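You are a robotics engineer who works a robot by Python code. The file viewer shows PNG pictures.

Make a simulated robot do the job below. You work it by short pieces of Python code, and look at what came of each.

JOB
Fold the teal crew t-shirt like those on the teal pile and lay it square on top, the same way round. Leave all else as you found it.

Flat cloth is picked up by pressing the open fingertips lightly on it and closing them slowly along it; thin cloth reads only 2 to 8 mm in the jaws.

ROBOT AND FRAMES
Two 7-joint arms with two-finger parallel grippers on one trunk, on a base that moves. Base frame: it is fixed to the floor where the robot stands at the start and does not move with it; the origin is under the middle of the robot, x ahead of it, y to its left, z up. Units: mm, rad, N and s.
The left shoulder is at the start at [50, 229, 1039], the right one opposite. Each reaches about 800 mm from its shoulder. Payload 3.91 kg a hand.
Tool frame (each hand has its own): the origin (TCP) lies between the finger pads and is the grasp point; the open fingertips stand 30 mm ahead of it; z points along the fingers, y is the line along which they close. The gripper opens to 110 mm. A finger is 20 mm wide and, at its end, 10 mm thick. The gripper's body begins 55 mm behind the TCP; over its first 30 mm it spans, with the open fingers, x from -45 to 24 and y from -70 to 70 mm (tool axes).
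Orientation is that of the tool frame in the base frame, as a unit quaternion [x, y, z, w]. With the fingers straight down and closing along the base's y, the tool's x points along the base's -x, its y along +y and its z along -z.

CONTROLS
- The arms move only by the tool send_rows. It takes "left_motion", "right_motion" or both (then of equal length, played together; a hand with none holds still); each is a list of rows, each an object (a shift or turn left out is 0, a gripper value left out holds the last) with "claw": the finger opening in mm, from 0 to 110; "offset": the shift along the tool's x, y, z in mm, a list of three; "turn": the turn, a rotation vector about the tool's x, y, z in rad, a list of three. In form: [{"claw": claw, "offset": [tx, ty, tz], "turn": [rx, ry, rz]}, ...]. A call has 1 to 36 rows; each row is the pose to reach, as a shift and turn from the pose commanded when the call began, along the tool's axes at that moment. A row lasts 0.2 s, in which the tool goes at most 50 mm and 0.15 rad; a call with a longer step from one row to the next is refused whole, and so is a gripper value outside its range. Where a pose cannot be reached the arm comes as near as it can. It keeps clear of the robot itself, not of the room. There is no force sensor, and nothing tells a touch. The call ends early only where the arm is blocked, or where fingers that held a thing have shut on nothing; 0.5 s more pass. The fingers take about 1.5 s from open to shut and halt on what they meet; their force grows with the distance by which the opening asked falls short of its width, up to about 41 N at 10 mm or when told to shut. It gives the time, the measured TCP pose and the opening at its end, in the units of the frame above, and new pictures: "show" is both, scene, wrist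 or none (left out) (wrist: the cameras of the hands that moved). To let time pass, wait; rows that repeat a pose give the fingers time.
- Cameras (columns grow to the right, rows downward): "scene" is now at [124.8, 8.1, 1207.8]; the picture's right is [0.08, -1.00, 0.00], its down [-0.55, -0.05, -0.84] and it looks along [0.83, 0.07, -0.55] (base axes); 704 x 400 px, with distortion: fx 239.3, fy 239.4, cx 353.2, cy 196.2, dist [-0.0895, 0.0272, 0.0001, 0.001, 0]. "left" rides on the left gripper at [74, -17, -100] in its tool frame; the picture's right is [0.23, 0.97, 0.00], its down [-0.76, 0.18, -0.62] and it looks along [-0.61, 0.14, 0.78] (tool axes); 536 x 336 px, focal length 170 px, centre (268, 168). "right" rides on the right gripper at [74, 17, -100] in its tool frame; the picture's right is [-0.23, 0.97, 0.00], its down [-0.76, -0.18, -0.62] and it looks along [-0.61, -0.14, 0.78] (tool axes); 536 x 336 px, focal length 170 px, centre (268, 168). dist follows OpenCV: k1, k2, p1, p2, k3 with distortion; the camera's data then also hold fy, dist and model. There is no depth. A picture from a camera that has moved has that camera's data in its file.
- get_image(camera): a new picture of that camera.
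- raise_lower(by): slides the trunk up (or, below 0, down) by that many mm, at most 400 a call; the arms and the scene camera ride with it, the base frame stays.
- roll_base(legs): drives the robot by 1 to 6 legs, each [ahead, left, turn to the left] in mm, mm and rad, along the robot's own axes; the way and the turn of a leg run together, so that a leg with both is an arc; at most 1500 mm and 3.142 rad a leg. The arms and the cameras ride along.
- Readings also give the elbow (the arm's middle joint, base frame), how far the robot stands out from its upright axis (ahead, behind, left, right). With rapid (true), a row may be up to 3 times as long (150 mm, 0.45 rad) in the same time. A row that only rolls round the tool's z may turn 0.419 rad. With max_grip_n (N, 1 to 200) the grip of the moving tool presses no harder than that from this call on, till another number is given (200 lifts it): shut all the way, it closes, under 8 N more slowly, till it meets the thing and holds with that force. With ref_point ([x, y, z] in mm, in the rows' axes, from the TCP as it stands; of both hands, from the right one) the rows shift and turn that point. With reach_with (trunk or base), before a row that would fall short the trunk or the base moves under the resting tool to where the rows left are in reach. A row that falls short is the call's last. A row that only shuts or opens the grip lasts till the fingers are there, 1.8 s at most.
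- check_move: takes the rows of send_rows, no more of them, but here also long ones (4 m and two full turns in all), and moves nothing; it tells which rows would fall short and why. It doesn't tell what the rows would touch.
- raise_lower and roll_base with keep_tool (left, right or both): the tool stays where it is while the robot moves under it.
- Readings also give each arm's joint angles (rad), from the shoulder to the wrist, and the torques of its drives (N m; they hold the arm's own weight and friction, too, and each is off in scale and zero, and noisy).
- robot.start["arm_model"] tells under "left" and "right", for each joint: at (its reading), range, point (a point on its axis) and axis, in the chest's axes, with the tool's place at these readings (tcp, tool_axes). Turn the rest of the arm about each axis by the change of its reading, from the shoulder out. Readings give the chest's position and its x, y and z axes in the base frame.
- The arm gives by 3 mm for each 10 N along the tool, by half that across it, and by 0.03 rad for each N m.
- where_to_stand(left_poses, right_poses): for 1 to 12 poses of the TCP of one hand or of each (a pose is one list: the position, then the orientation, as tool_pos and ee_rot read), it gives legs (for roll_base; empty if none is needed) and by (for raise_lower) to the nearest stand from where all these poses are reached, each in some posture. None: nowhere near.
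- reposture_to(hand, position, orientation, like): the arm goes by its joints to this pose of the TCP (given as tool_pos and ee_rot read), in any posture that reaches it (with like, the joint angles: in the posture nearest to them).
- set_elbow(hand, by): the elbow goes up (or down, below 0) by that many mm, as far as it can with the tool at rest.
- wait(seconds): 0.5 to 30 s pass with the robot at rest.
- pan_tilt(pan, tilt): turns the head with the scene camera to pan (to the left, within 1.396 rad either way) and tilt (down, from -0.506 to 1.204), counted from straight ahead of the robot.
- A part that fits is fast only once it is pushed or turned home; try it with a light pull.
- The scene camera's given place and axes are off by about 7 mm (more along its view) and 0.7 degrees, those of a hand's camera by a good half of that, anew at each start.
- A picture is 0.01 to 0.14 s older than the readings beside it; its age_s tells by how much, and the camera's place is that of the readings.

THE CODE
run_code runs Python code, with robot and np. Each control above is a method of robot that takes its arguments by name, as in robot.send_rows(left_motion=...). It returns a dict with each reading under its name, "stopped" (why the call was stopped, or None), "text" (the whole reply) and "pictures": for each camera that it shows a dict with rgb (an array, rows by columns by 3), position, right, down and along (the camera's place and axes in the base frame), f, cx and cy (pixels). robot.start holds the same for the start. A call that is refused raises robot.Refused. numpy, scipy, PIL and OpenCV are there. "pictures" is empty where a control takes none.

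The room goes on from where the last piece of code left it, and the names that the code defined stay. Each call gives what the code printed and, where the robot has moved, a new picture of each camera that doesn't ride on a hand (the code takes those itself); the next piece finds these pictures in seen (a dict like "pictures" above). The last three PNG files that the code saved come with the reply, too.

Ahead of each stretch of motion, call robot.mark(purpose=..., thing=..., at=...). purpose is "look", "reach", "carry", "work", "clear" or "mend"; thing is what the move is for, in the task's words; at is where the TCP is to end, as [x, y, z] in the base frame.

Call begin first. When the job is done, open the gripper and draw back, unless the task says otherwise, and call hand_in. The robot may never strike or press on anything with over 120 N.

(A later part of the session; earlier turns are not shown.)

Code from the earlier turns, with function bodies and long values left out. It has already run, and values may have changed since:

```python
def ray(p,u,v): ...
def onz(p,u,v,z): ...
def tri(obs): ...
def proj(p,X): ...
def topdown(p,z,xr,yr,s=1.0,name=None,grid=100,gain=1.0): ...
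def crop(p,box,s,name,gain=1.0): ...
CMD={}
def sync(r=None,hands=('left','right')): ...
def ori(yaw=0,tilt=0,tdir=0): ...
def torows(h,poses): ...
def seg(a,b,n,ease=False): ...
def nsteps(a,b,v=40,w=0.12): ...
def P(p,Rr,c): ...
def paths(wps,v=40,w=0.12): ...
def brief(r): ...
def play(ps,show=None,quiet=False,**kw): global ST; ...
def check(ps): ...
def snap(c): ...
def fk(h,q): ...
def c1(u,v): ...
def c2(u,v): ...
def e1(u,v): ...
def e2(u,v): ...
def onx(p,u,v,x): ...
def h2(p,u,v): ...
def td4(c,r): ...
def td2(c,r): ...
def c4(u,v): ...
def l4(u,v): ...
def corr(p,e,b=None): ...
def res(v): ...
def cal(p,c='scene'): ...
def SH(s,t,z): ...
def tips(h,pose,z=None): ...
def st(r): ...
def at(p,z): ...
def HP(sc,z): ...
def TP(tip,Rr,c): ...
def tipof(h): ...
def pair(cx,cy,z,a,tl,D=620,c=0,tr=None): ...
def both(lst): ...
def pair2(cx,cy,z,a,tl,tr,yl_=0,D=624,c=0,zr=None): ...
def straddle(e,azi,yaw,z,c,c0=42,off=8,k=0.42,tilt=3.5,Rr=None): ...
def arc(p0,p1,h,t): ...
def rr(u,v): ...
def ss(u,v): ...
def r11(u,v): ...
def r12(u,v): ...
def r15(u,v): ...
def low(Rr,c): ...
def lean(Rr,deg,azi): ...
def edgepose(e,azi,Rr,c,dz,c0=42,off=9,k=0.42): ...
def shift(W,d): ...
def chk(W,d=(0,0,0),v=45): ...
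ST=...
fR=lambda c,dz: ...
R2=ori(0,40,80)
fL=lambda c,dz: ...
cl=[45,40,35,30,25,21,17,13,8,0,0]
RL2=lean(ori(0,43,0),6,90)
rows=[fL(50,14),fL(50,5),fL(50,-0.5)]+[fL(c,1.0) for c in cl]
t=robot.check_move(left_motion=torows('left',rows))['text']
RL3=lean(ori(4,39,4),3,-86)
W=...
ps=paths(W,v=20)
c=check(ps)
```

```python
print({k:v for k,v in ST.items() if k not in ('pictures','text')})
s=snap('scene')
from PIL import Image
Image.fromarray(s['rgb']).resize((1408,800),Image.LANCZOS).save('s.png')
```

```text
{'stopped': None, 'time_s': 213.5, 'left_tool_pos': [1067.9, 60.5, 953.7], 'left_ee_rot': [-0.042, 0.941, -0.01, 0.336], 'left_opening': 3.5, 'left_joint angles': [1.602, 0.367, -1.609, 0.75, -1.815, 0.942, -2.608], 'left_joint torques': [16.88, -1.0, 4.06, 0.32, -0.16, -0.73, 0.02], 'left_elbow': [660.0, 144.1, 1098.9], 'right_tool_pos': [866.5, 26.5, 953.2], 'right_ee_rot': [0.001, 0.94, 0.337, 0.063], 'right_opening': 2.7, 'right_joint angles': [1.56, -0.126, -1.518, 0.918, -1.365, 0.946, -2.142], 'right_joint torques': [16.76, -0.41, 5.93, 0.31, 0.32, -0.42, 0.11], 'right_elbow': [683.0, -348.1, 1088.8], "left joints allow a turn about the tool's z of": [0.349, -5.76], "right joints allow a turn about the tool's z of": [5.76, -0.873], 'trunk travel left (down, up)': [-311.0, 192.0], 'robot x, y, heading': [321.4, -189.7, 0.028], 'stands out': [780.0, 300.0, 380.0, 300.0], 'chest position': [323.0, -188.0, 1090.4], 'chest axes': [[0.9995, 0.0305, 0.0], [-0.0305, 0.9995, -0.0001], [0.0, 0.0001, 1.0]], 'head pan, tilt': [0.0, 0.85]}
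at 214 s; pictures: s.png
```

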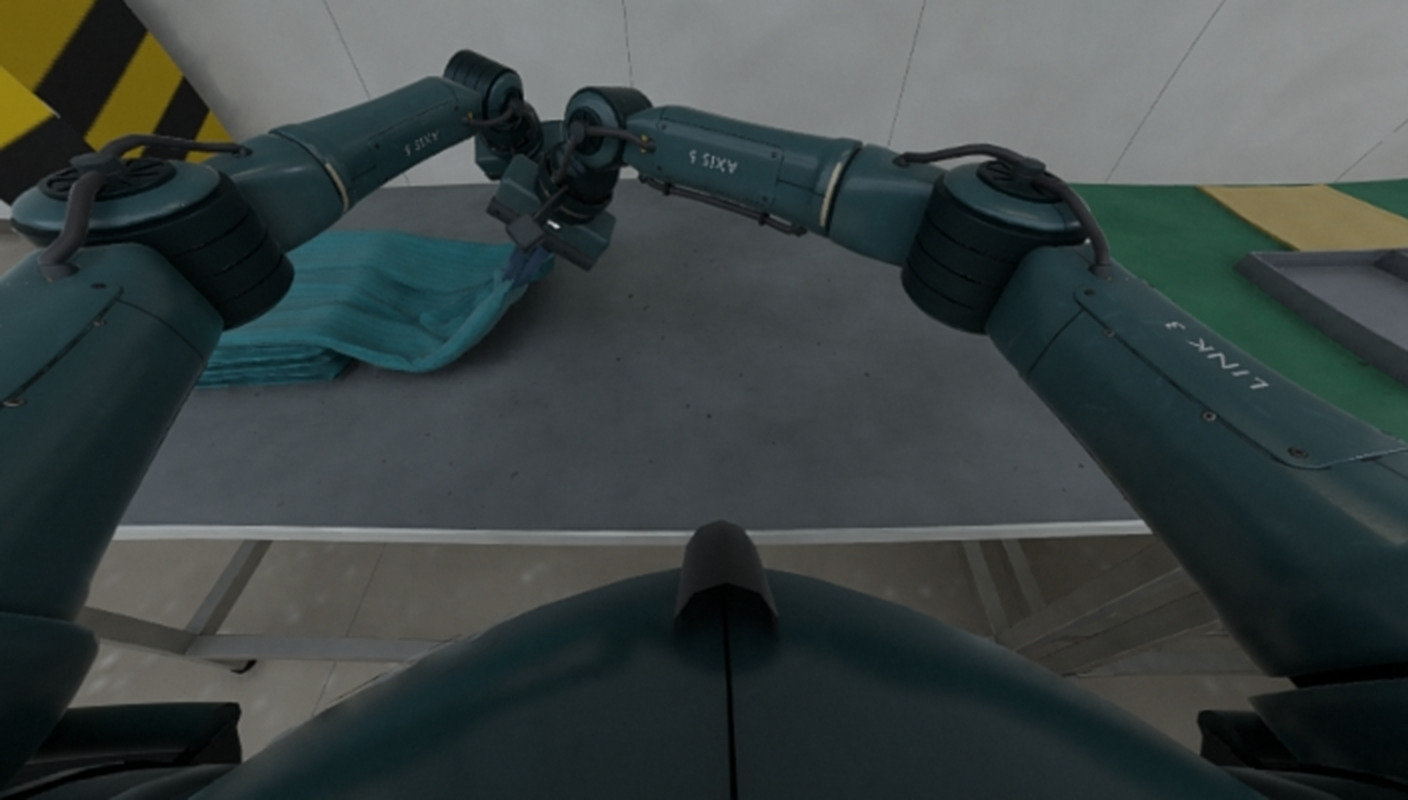

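```python
robot.mark(purpose='work',thing='teal crew t-shirt',at=[1047,310,954])
r=robot.roll_base(legs=[[-13,240,0]]); ST=r; sync(r); brief(r)
print(tipof('left'),tipof('right'))
s=snap('scene'); l=snap('left'); rr=snap('right')
crop(s,(60,20,420,230),3.5,'s.png',1.4)
crop(l,(0,0,536,336),2,'l.png',1.3)
crop(rr,(0,0,536,336),2,'r.png',1.3)
```

```text
stopped None
time_s 216.3
left_tool_pos [1047.5, 297.0, 953.3]
left_ee_rot [-0.042, 0.941, -0.01, 0.336]
left_opening 3.5
left_joint angles [1.602, 0.367, -1.609, 0.75, -1.815, 0.942, -2.608]
left_elbow [638.9, 379.8, 1099.0]
right_tool_pos [846.0, 262.9, 953.1]
right_ee_rot [0.001, 0.94, 0.337, 0.062]
right_opening 2.7
right_joint angles [1.56, -0.124, -1.518, 0.918, -1.365, 0.948, -2.142]
right_elbow [663.1, -112.2, 1087.9]
robot x, y, heading [302.1, 47.6, 0.033]
chest position [302.9, 47.1, 1090.7]
stands out [780.0, 300.0, 380.0, 300.0]
[1065.22510425  297.26324856  931.62625137] [849.27922686 280.6182417  931.66846757]
at 217 s; pictures: scene, s.png, l.png, r.png
```

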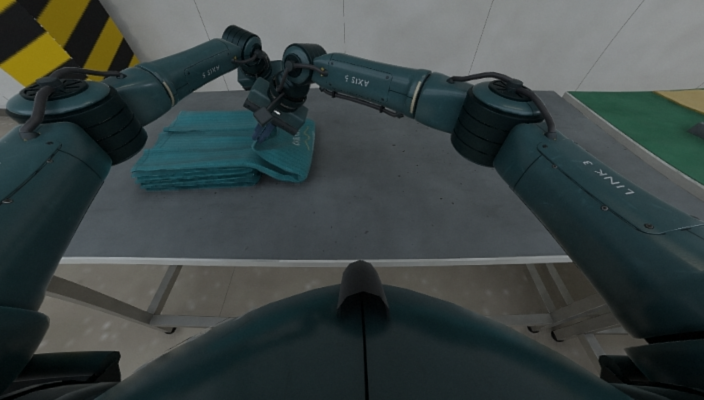

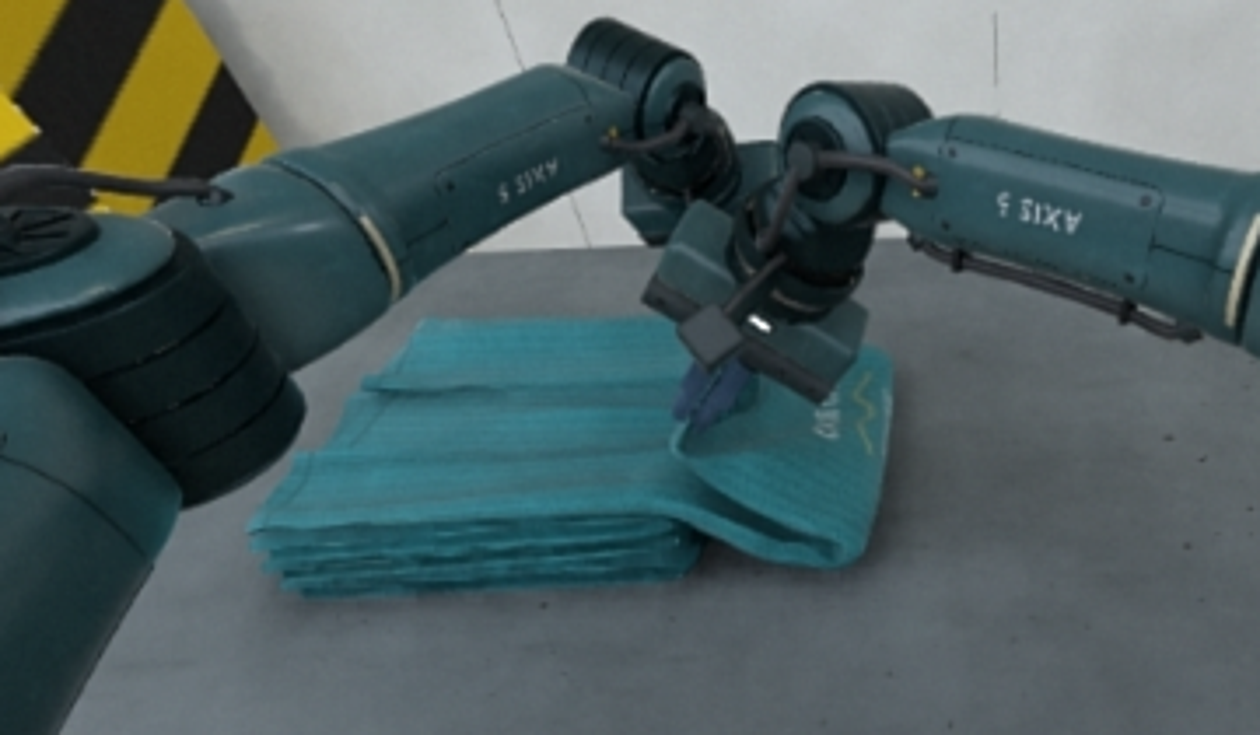

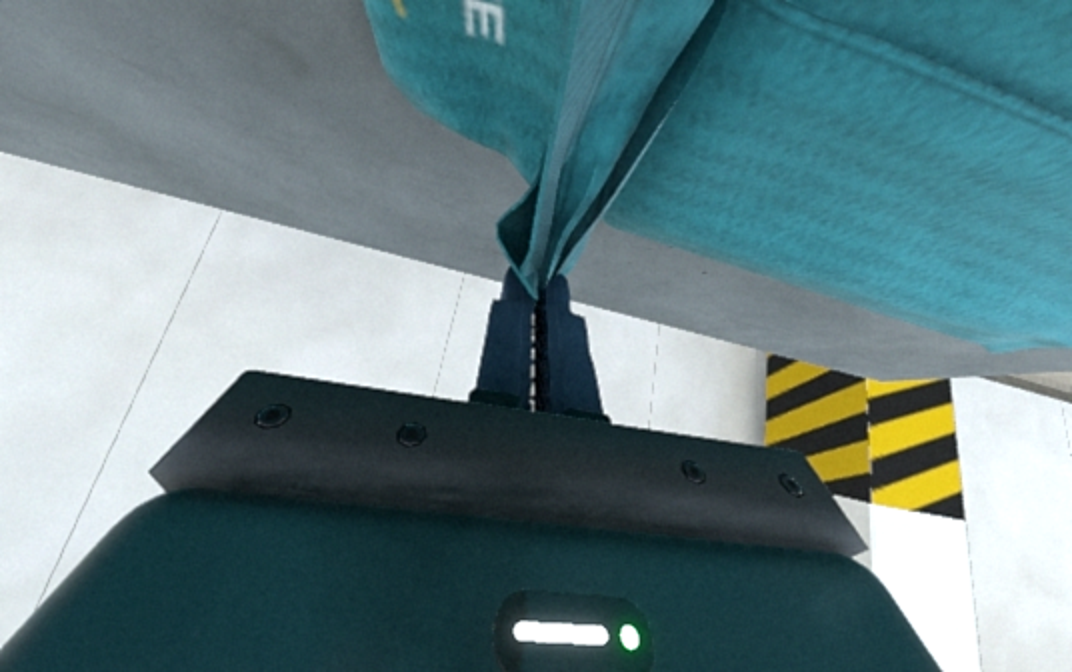

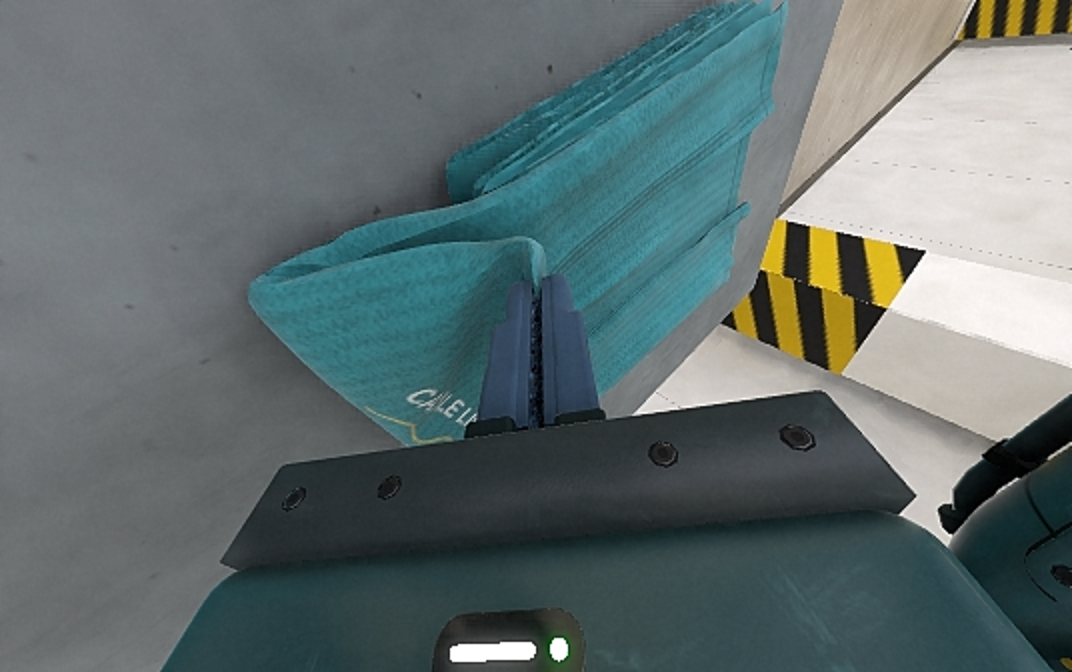

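```python
robot.mark(purpose='work',thing='teal crew t-shirt',at=[1030,552,954])
r=robot.roll_base(legs=[[-9,255,0]]); ST=r; sync(r); brief(r)
print(tipof('left'),tipof('right'))
s=snap('scene'); l=snap('left'); rr=snap('right')
crop(s,(150,20,450,230),4,'s.png',1.4)
crop(l,(0,0,536,336),2,'l.png',1.3)
crop(rr,(0,0,536,336),2,'r.png',1.3)
```

```text
stopped None
time_s 219.7
left_tool_pos [1028.6, 555.0, 953.3]
left_ee_rot [-0.044, 0.941, -0.01, 0.336]
left_opening 3.5
left_joint angles [1.602, 0.367, -1.609, 0.75, -1.815, 0.942, -2.608]
left_elbow [620.0, 636.2, 1099.0]
right_tool_pos [827.5, 519.7, 953.0]
right_ee_rot [-0.001, 0.939, 0.337, 0.062]
right_opening 2.7
right_joint angles [1.56, -0.124, -1.518, 0.918, -1.365, 0.948, -2.142]
right_elbow [646.1, 145.2, 1087.9]
robot x, y, heading [284.5, 302.0, 0.03]
chest position [285.0, 303.1, 1090.5]
stands out [780.0, 300.0, 380.0, 300.0]
[1046.32317633  555.30081976  931.62516371] [830.74414218 537.43962478 931.58082041]
at 220 s; pictures: scene, s.png, l.png, r.png
```

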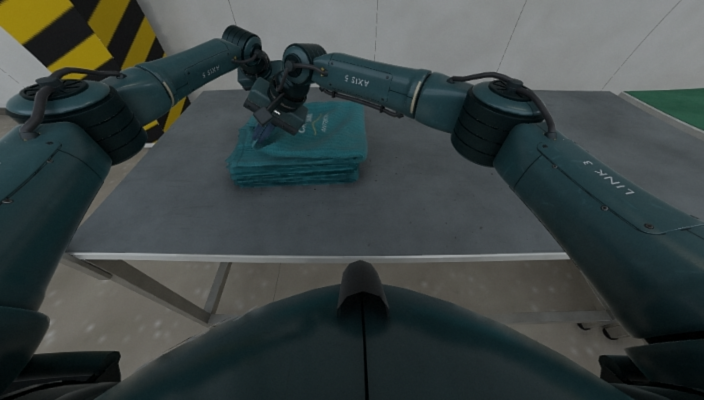

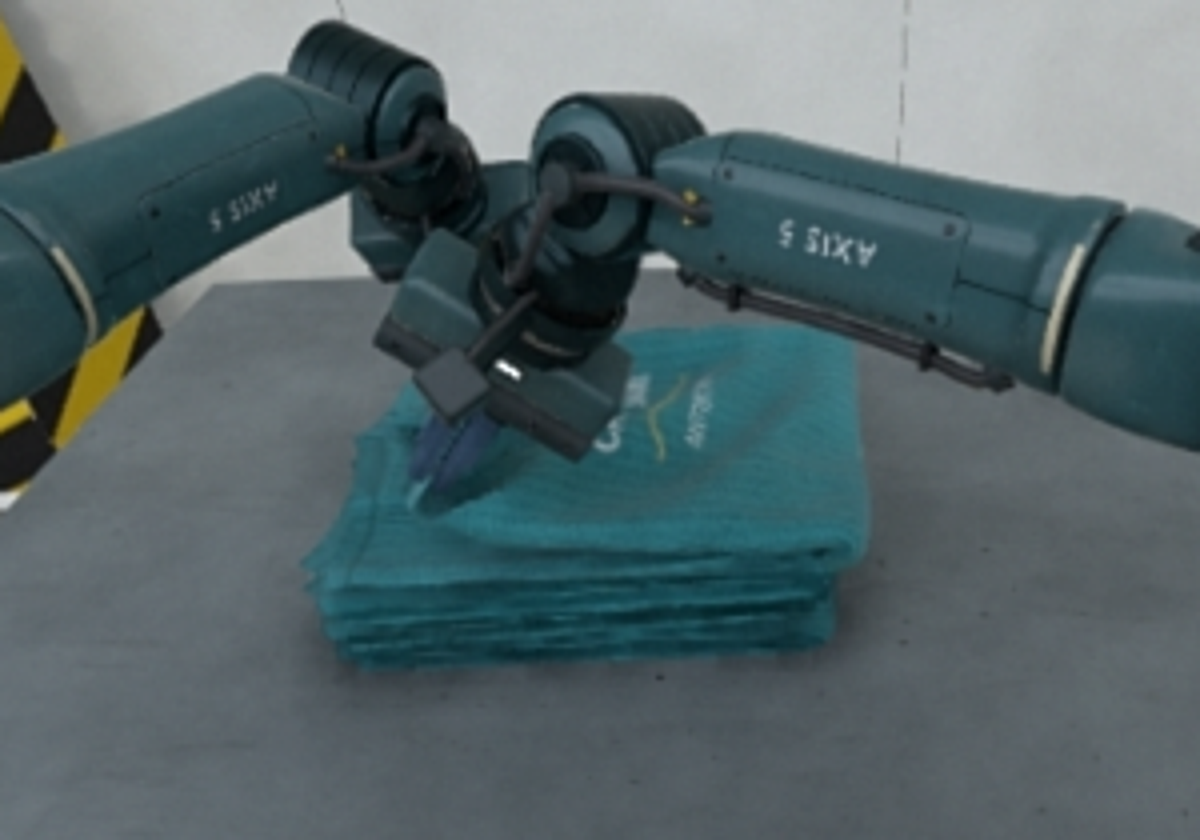

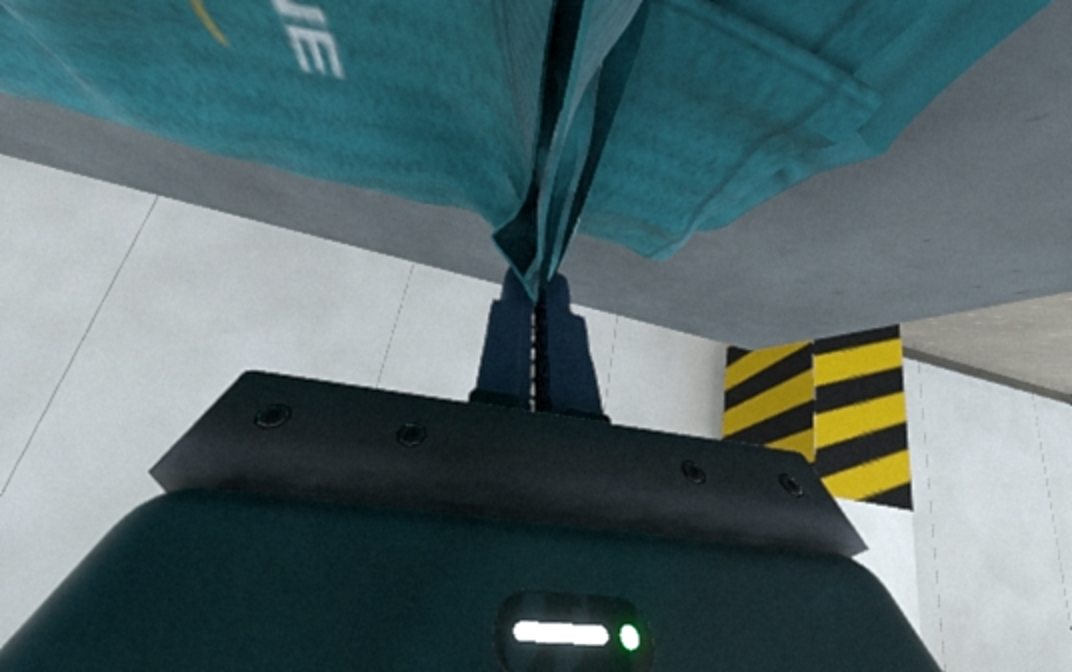

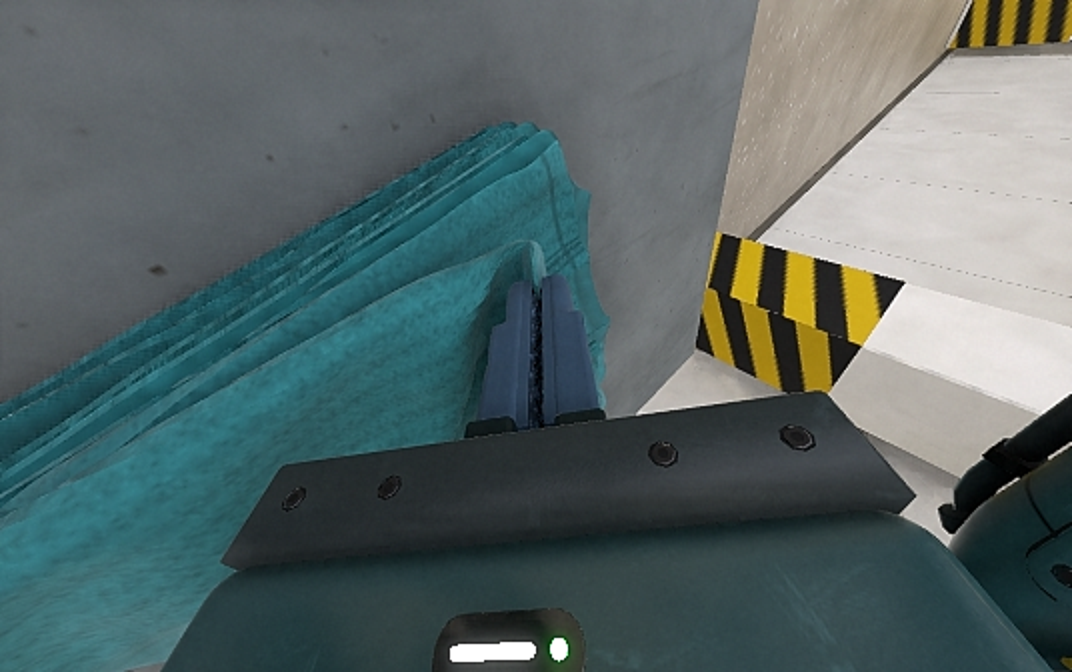

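```python
cs=cal(s)
topdown(cs,875,(740,1160),(230,720),2.2,'t.png',50,1.4)
for nm,uv,z in (('fold near top',(366.5,157),880),('fold near bot',(364,161),865),('fold far',(364,104),890),('pile near fold top',(359,166),852),('pile near fold bot',(358,180),808),('hem near',(226.5,160),870)):
    print(nm,onz(cs,uv,z))
W={'left':[TP([1043,600,905],CMD['left'][1],0),TP([1042,618,893],CMD['left'][1],0)],'right':[TP([827,585,905],CMD['right'][1],0),TP([826,603,893],CMD['right'][1],0)]}
print(CMD)
print(chk(W))
```

```text
Traceback (most recent call last):
  File "code83", line 4, in <module>
    print(nm,onz(cs,uv,z))
             ~~~^^^^^^^^^
TypeError: onz() missing 1 required positional argument: 'z'
at 220 s; pictures: t.png
```

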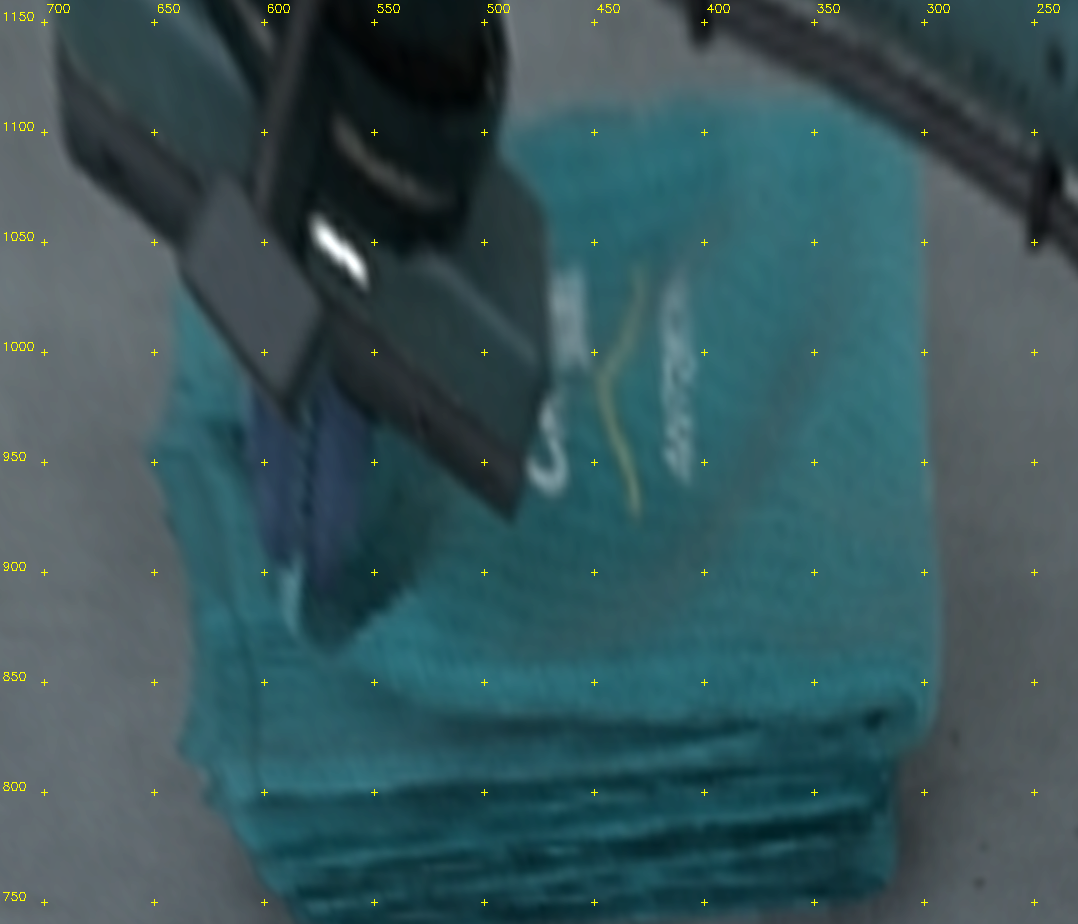

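```python
RLc,RRc=CMD['left'][1],CMD['right'][1]
W={'left':[TP([1044,602,915],RLc,0),TP([1042,621,896],RLc,0)],'right':[TP([828,584,913],RRc,0),TP([826,602,892],RRc,0)]}
print(CMD)
t=chk(W);print(t)
```

```text
{'left': [array([1028.6,  555. ,  953.3]), Rotation.from_matrix(array([[-0.77043081, -0.07605659,  0.63297058],
                            [-0.08949104,  0.99592968,  0.01074356],
                            [-0.63121131, -0.04836802, -0.7741013 ]])), 0.0], 'right': [array([827.5, 519.7, 953. ]), Rotation.from_matrix(array([[-0.99230334, -0.0437038 ,  0.11586222],
                            [ 0.03994455,  0.77266335,  0.63355803],
                            [-0.11721139,  0.63330981, -0.7649707 ]])), 0.0]}
every row is in reach
at 220 s; pictures: scene
```

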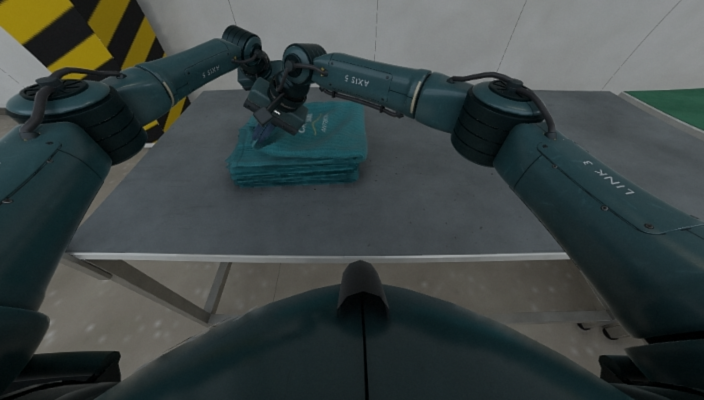

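```python
robot.mark(purpose='carry',thing='teal crew t-shirt',at=[float(v) for v in W['left'][-1][0]])
r=play(paths(W,v=16),show='both')
print(tipof('left'),tipof('right'))
s=r['pictures']['scene']; l=r['pictures']['left']; rr=r['pictures']['right']
cs=cal(s)
topdown(cs,880,(740,1160),(230,720),2.2,'t.png',50,1.4)
crop(l,(0,0,536,336),2,'l.png',1.3)
crop(rr,(0,0,536,336),2,'r.png',1.3)
```

```text
stopped None
time_s 221.4
left_tool_pos [1023.6, 620.9, 918.0]
left_ee_rot [-0.045, 0.941, -0.01, 0.336]
left_opening 3.5
left_joint angles [1.532, 0.471, -1.587, 0.735, -1.772, 0.864, -2.742]
left_elbow [607.0, 667.0, 1079.0]
right_tool_pos [822.1, 583.5, 914.4]
right_ee_rot [-0.001, 0.939, 0.337, 0.061]
right_opening 2.7
right_joint angles [1.506, -0.414, -1.571, 0.513, -1.276, 0.909, -2.306]
right_elbow [613.1, 229.0, 1071.9]
robot x, y, heading [284.5, 302.2, 0.03]
chest position [284.8, 303.0, 1090.1]
stands out [780.0, 300.0, 410.0, 300.0]
[1042.  621.  896.] [826. 602. 892.]
at 221 s; pictures: scene, t.png, l.png, r.png
```

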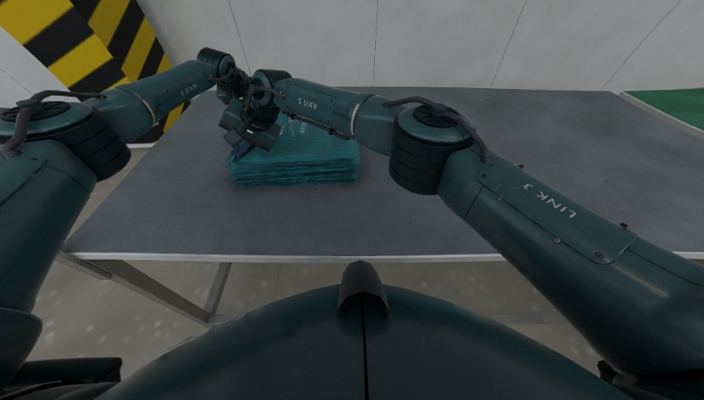

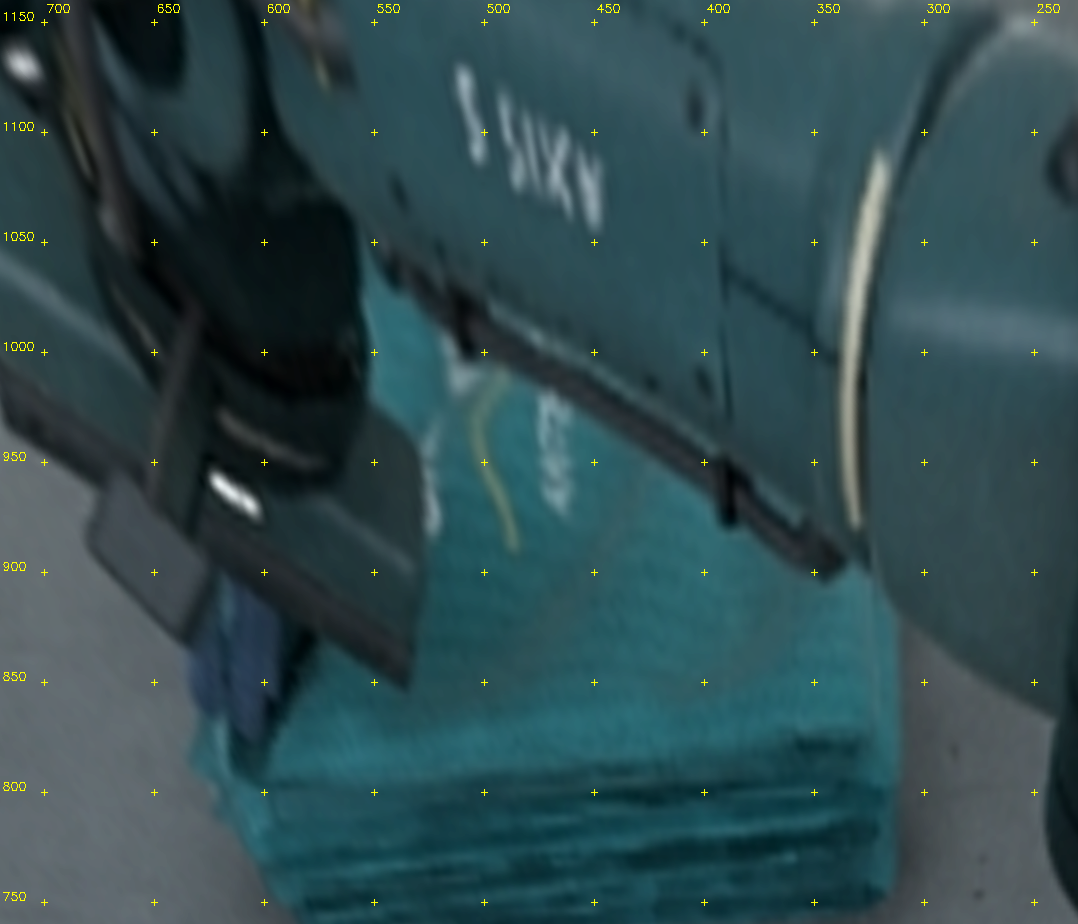

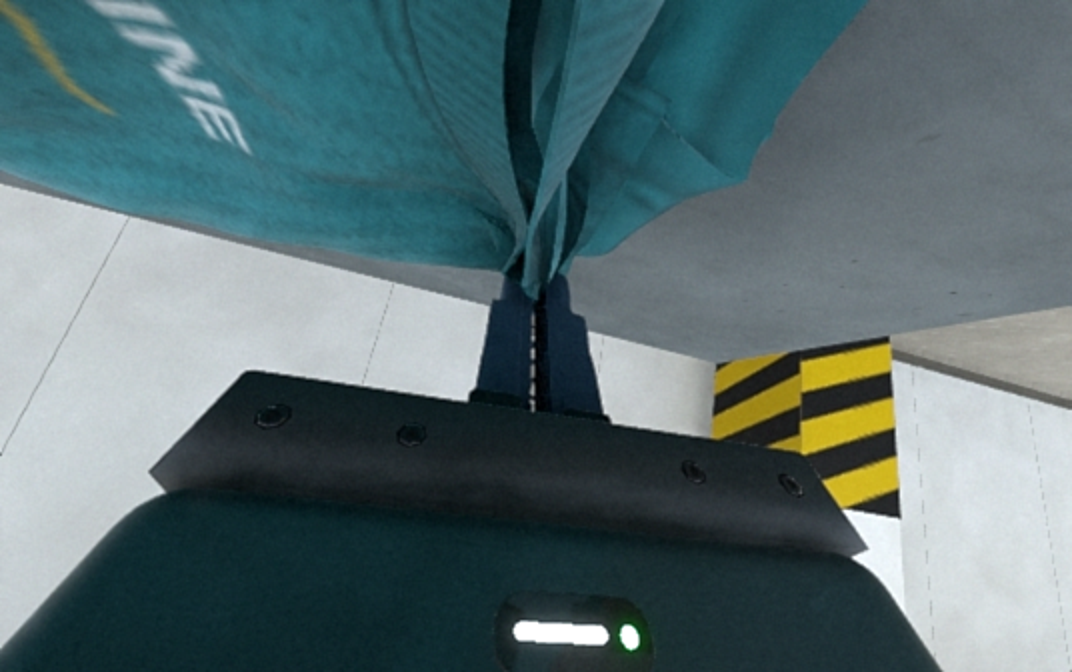

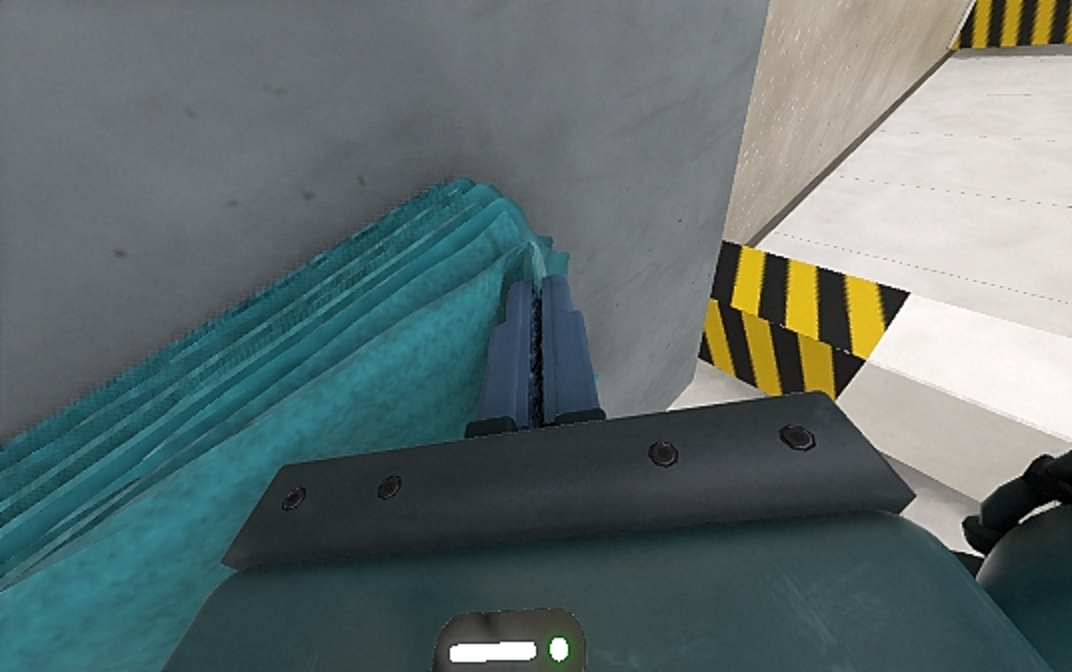

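```python
W1={'left':[TP([1041,628,895],RLc,0)],'right':[TP([826,605,891],RRc,0)]}
W2={'left':[TP([1041,628,895],RLc,18)],'right':[TP([826,605,891],RRc,18)]}
W3={'left':[TP([1038,664,897],RLc,22),TP([1028,678,935],RLc,22)],'right':[TP([823,639,893],RRc,22),TP([815,648,932],RRc,22)]}
Wall={h:W1[h]+W2[h]+W3[h] for h in W1}
t=chk(Wall);print(t)
```

```text
right hand would fall short: row 1, 2, 3, 4 (row 1: joint 2 at its end (1 is at the shoulder); short by 4.0 mm and 0.0 rad; no clear posture reaches the last pose from here; it does with the base 100.0 mm ahead and 0.0 to the left; it does with the tool turned by [0.384, -0.297, -0.192] rad about the base axes; with reach_with the robot looks for a place from which the rows are in reach)
at 221 s; pictures: scene
```

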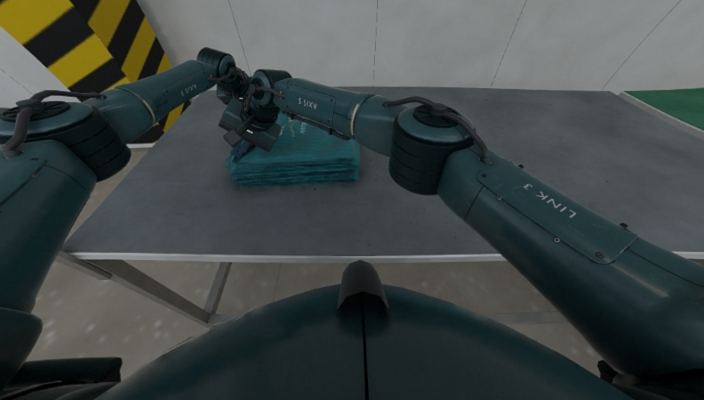

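```python
robot.mark(purpose='clear',thing='teal crew t-shirt',at=[1015,664,955])
r=play(paths({'left':[TP([1041,628,895],RLc,0)]},v=8),quiet=True)
r=play({'left':[TP([1041,628,895],RLc,20)],'right':[P(CMD['right'][0],RRc,18)]},show='wrist')
l=r['pictures']['left']; rr=r['pictures']['right']
crop(l,(0,0,536,336),2,'l.png',1.3)
crop(rr,(0,0,536,336),2,'r.png',1.3)
```

```text
stopped None
time_s 223.1
left_tool_pos [1023.0, 627.9, 916.7]
left_ee_rot [-0.045, 0.941, -0.01, 0.336]
left_opening 19.5
left_joint angles [1.529, 0.482, -1.581, 0.731, -1.765, 0.86, -2.758]
left_elbow [605.9, 670.1, 1078.2]
right_tool_pos [822.0, 584.3, 914.0]
right_ee_rot [-0.001, 0.939, 0.338, 0.06]
right_opening 17.6
right_joint angles [1.504, -0.417, -1.569, 0.508, -1.276, 0.909, -2.309]
right_elbow [613.0, 228.8, 1072.2]
robot x, y, heading [284.5, 302.2, 0.03]
chest position [284.8, 303.2, 1090.1]
stands out [780.0, 300.0, 410.0, 300.0]
at 223 s; pictures: scene, l.png, r.png
```

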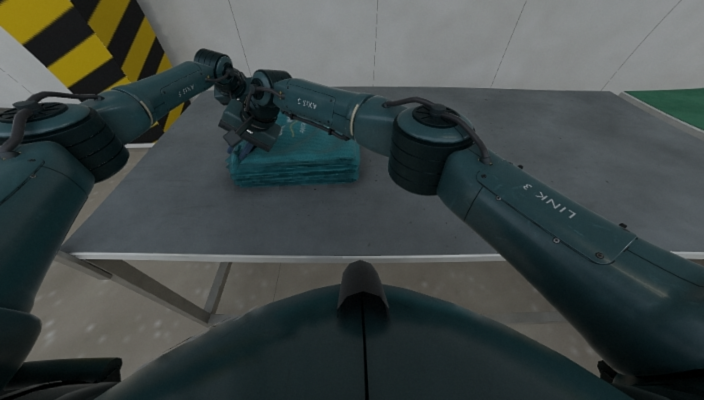

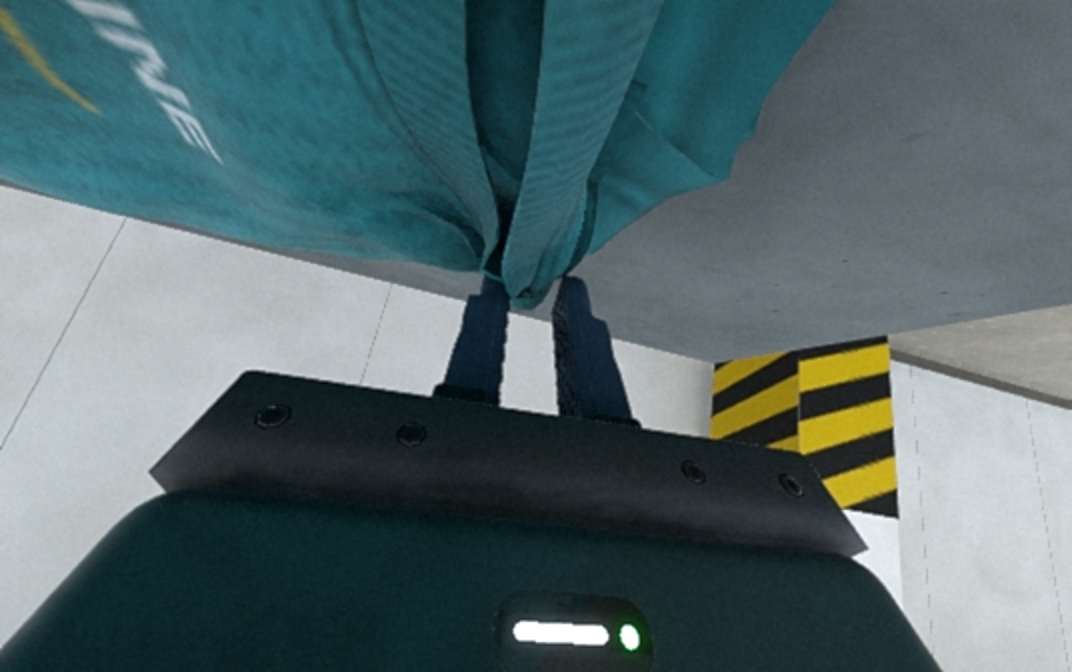

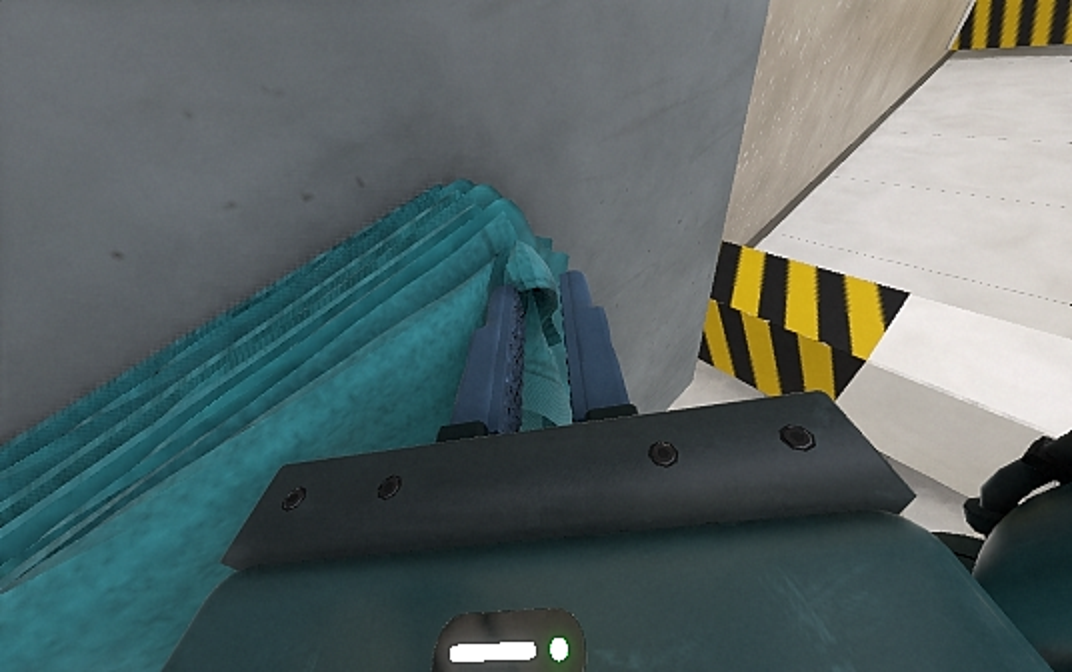

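```python
robot.mark(purpose='work',thing='teal crew t-shirt',at=[1021,666,917])
r=robot.roll_base(legs=[[-1,38,0]]); ST=r; cl={h:CMD[h][2] for h in CMD}; sync(r); brief(r)
print(tipof('left'),tipof('right'))
s=snap('scene'); l=snap('left'); rr=snap('right')
crop(s,(170,40,420,210),4,'s.png',1.4)
crop(l,(0,0,536,336),2,'l.png',1.3)
crop(rr,(0,0,536,336),2,'r.png',1.3)
```

```text
stopped None
time_s 224.3
left_tool_pos [1020.7, 665.6, 916.2]
left_ee_rot [-0.044, 0.941, -0.011, 0.336]
left_opening 19.5
left_joint angles [1.529, 0.482, -1.581, 0.731, -1.765, 0.86, -2.759]
left_elbow [603.0, 707.2, 1078.0]
right_tool_pos [819.5, 621.6, 913.5]
right_ee_rot [-0.001, 0.94, 0.337, 0.061]
right_opening 17.6
right_joint angles [1.504, -0.414, -1.571, 0.515, -1.278, 0.908, -2.306]
right_elbow [611.1, 266.1, 1071.9]
robot x, y, heading [282.4, 339.6, 0.037]
chest position [282.5, 340.8, 1090.2]
stands out [780.0, 300.0, 410.0, 300.0]
[1038.42526723  665.84814031  894.52620643] [822.68932631 639.32730097 892.06239291]
at 224 s; pictures: scene, s.png, l.png, r.png
```

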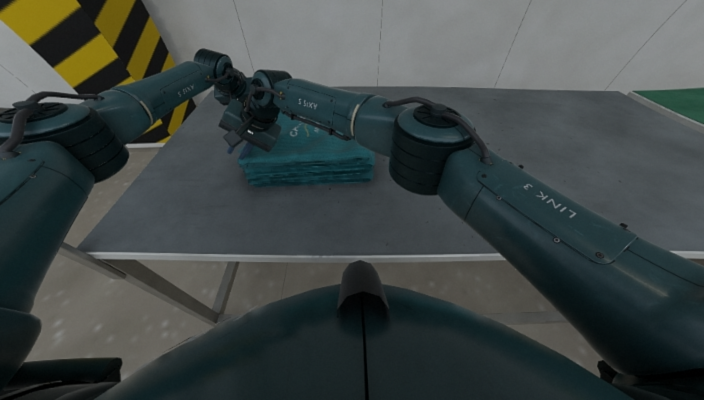

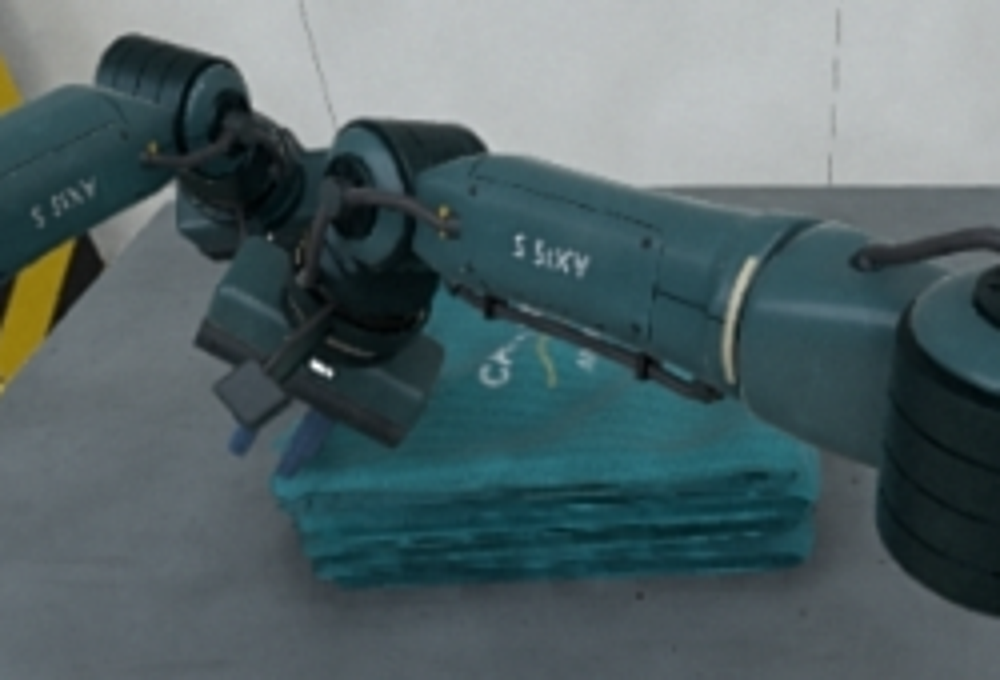

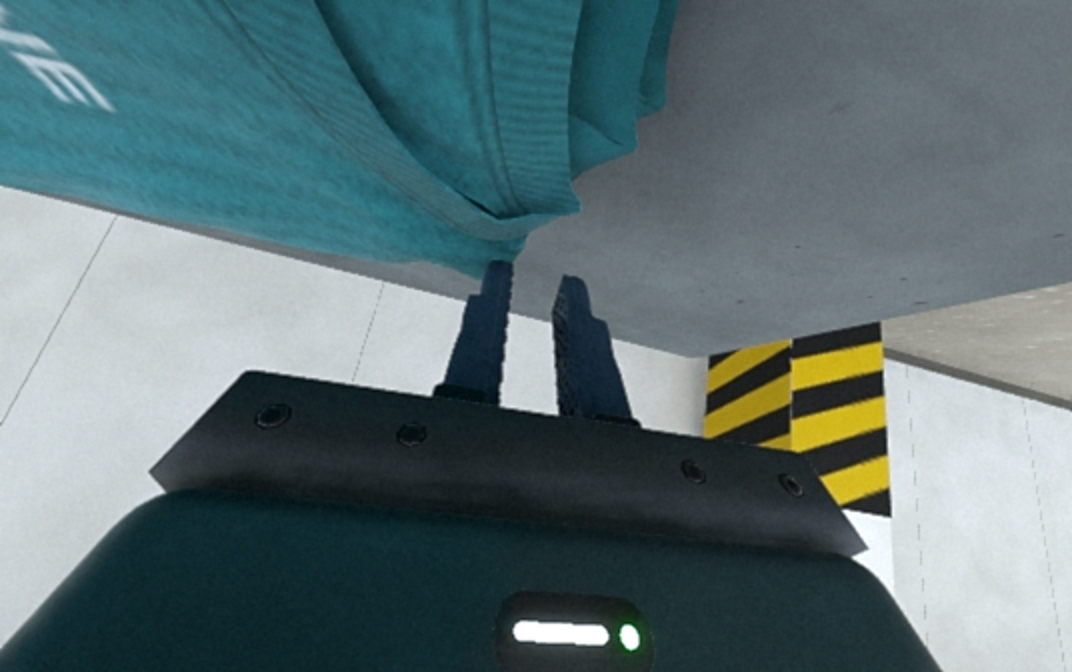

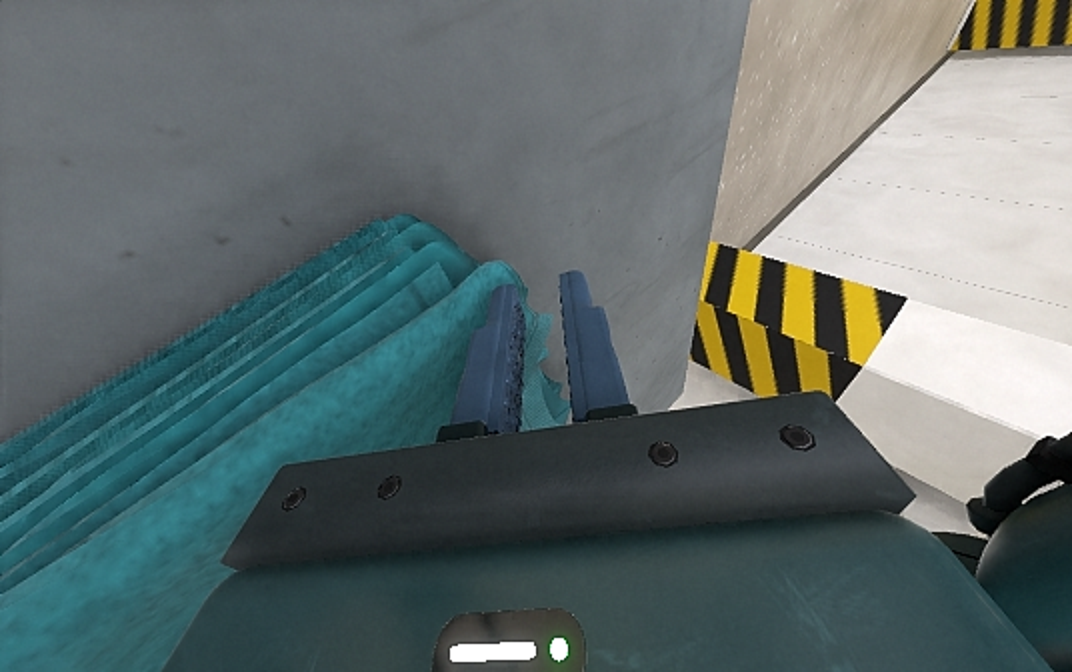

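```python
print(CMD['left'][2],CMD['right'][2])
RLc,RRc=CMD['left'][1],CMD['right'][1]
W={'left':[TP([1028,668,945],RLc,24),TP([930,690,985],ori(0,28,0),60),TP([770,690,985],ori(-10,12,-10),90)],
   'right':[TP([818,625,945],RRc,22),TP([790,440,985],ori(0,28,70),60),TP([750,190,985],ori(10,12,30),90)]}
print(chk(W))
ps=paths(W,v=38); print(len(ps['left']))
```

```text
20.0 18.0
every row is in reach
14
at 224 s; pictures: scene
```

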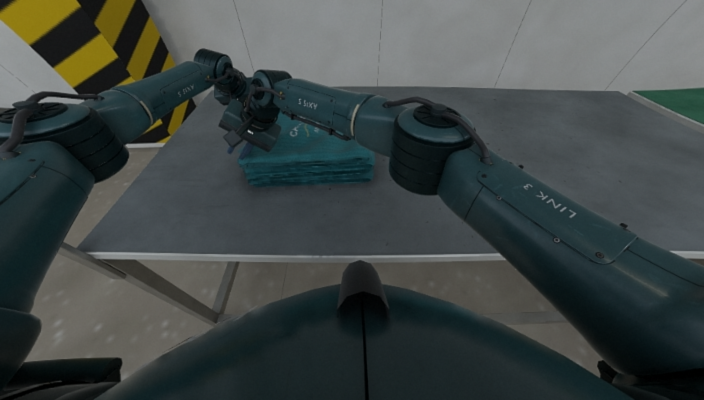

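```python
W={'left':[TP([1030,668,945],RLc,24),TP([1015,672,985],RLc,60),TP([1000,676,1020],RLc,90)],
   'right':[TP([818,625,945],RRc,22),TP([800,440,985],ori(0,28,70),60),TP([790,170,985],ori(25,10,30),90)]}
t=chk(W);print(t)
if t.startswith('every'):
    robot.mark(purpose='clear',thing='teal crew t-shirt',at=[float(v) for v in W['right'][-1][0]])
    r=play(paths(W,v=38),show='both')
    s=r['pictures']['scene']; l=r['pictures']['left']; rr=r['pictures']['right']
    cs=cal(s)
    topdown(cs,885,(740,1160),(230,720),2.2,'t.png',50,1.4)
    crop(s,(200,60,420,210),5,'s.png',1.4)
    crop(rr,(0,0,536,336),2,'r.png',1.3)
```

```text
every row is in reach
stopped None
time_s 227.6
left_tool_pos [982.0, 675.6, 1042.1]
left_ee_rot [-0.044, 0.941, -0.009, 0.336]
left_opening 90.1
left_joint angles [1.745, 0.635, -1.557, 0.988, -1.756, 1.103, -2.688]
left_elbow [575.8, 748.1, 1135.9]
right_tool_pos [786.1, 167.3, 1011.7]
right_ee_rot [-0.215, 0.973, 0.027, 0.082]
right_opening 90.5
right_joint angles [1.932, 0.777, -1.717, 1.7, -1.372, 1.489, -2.627]
right_elbow [569.1, -81.1, 1171.0]
robot x, y, heading [282.3, 339.8, 0.037]
chest position [282.4, 340.9, 1090.5]
stands out [740.0, 300.0, 450.0, 500.0]
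at 228 s; pictures: scene, t.png, s.png, r.png
```

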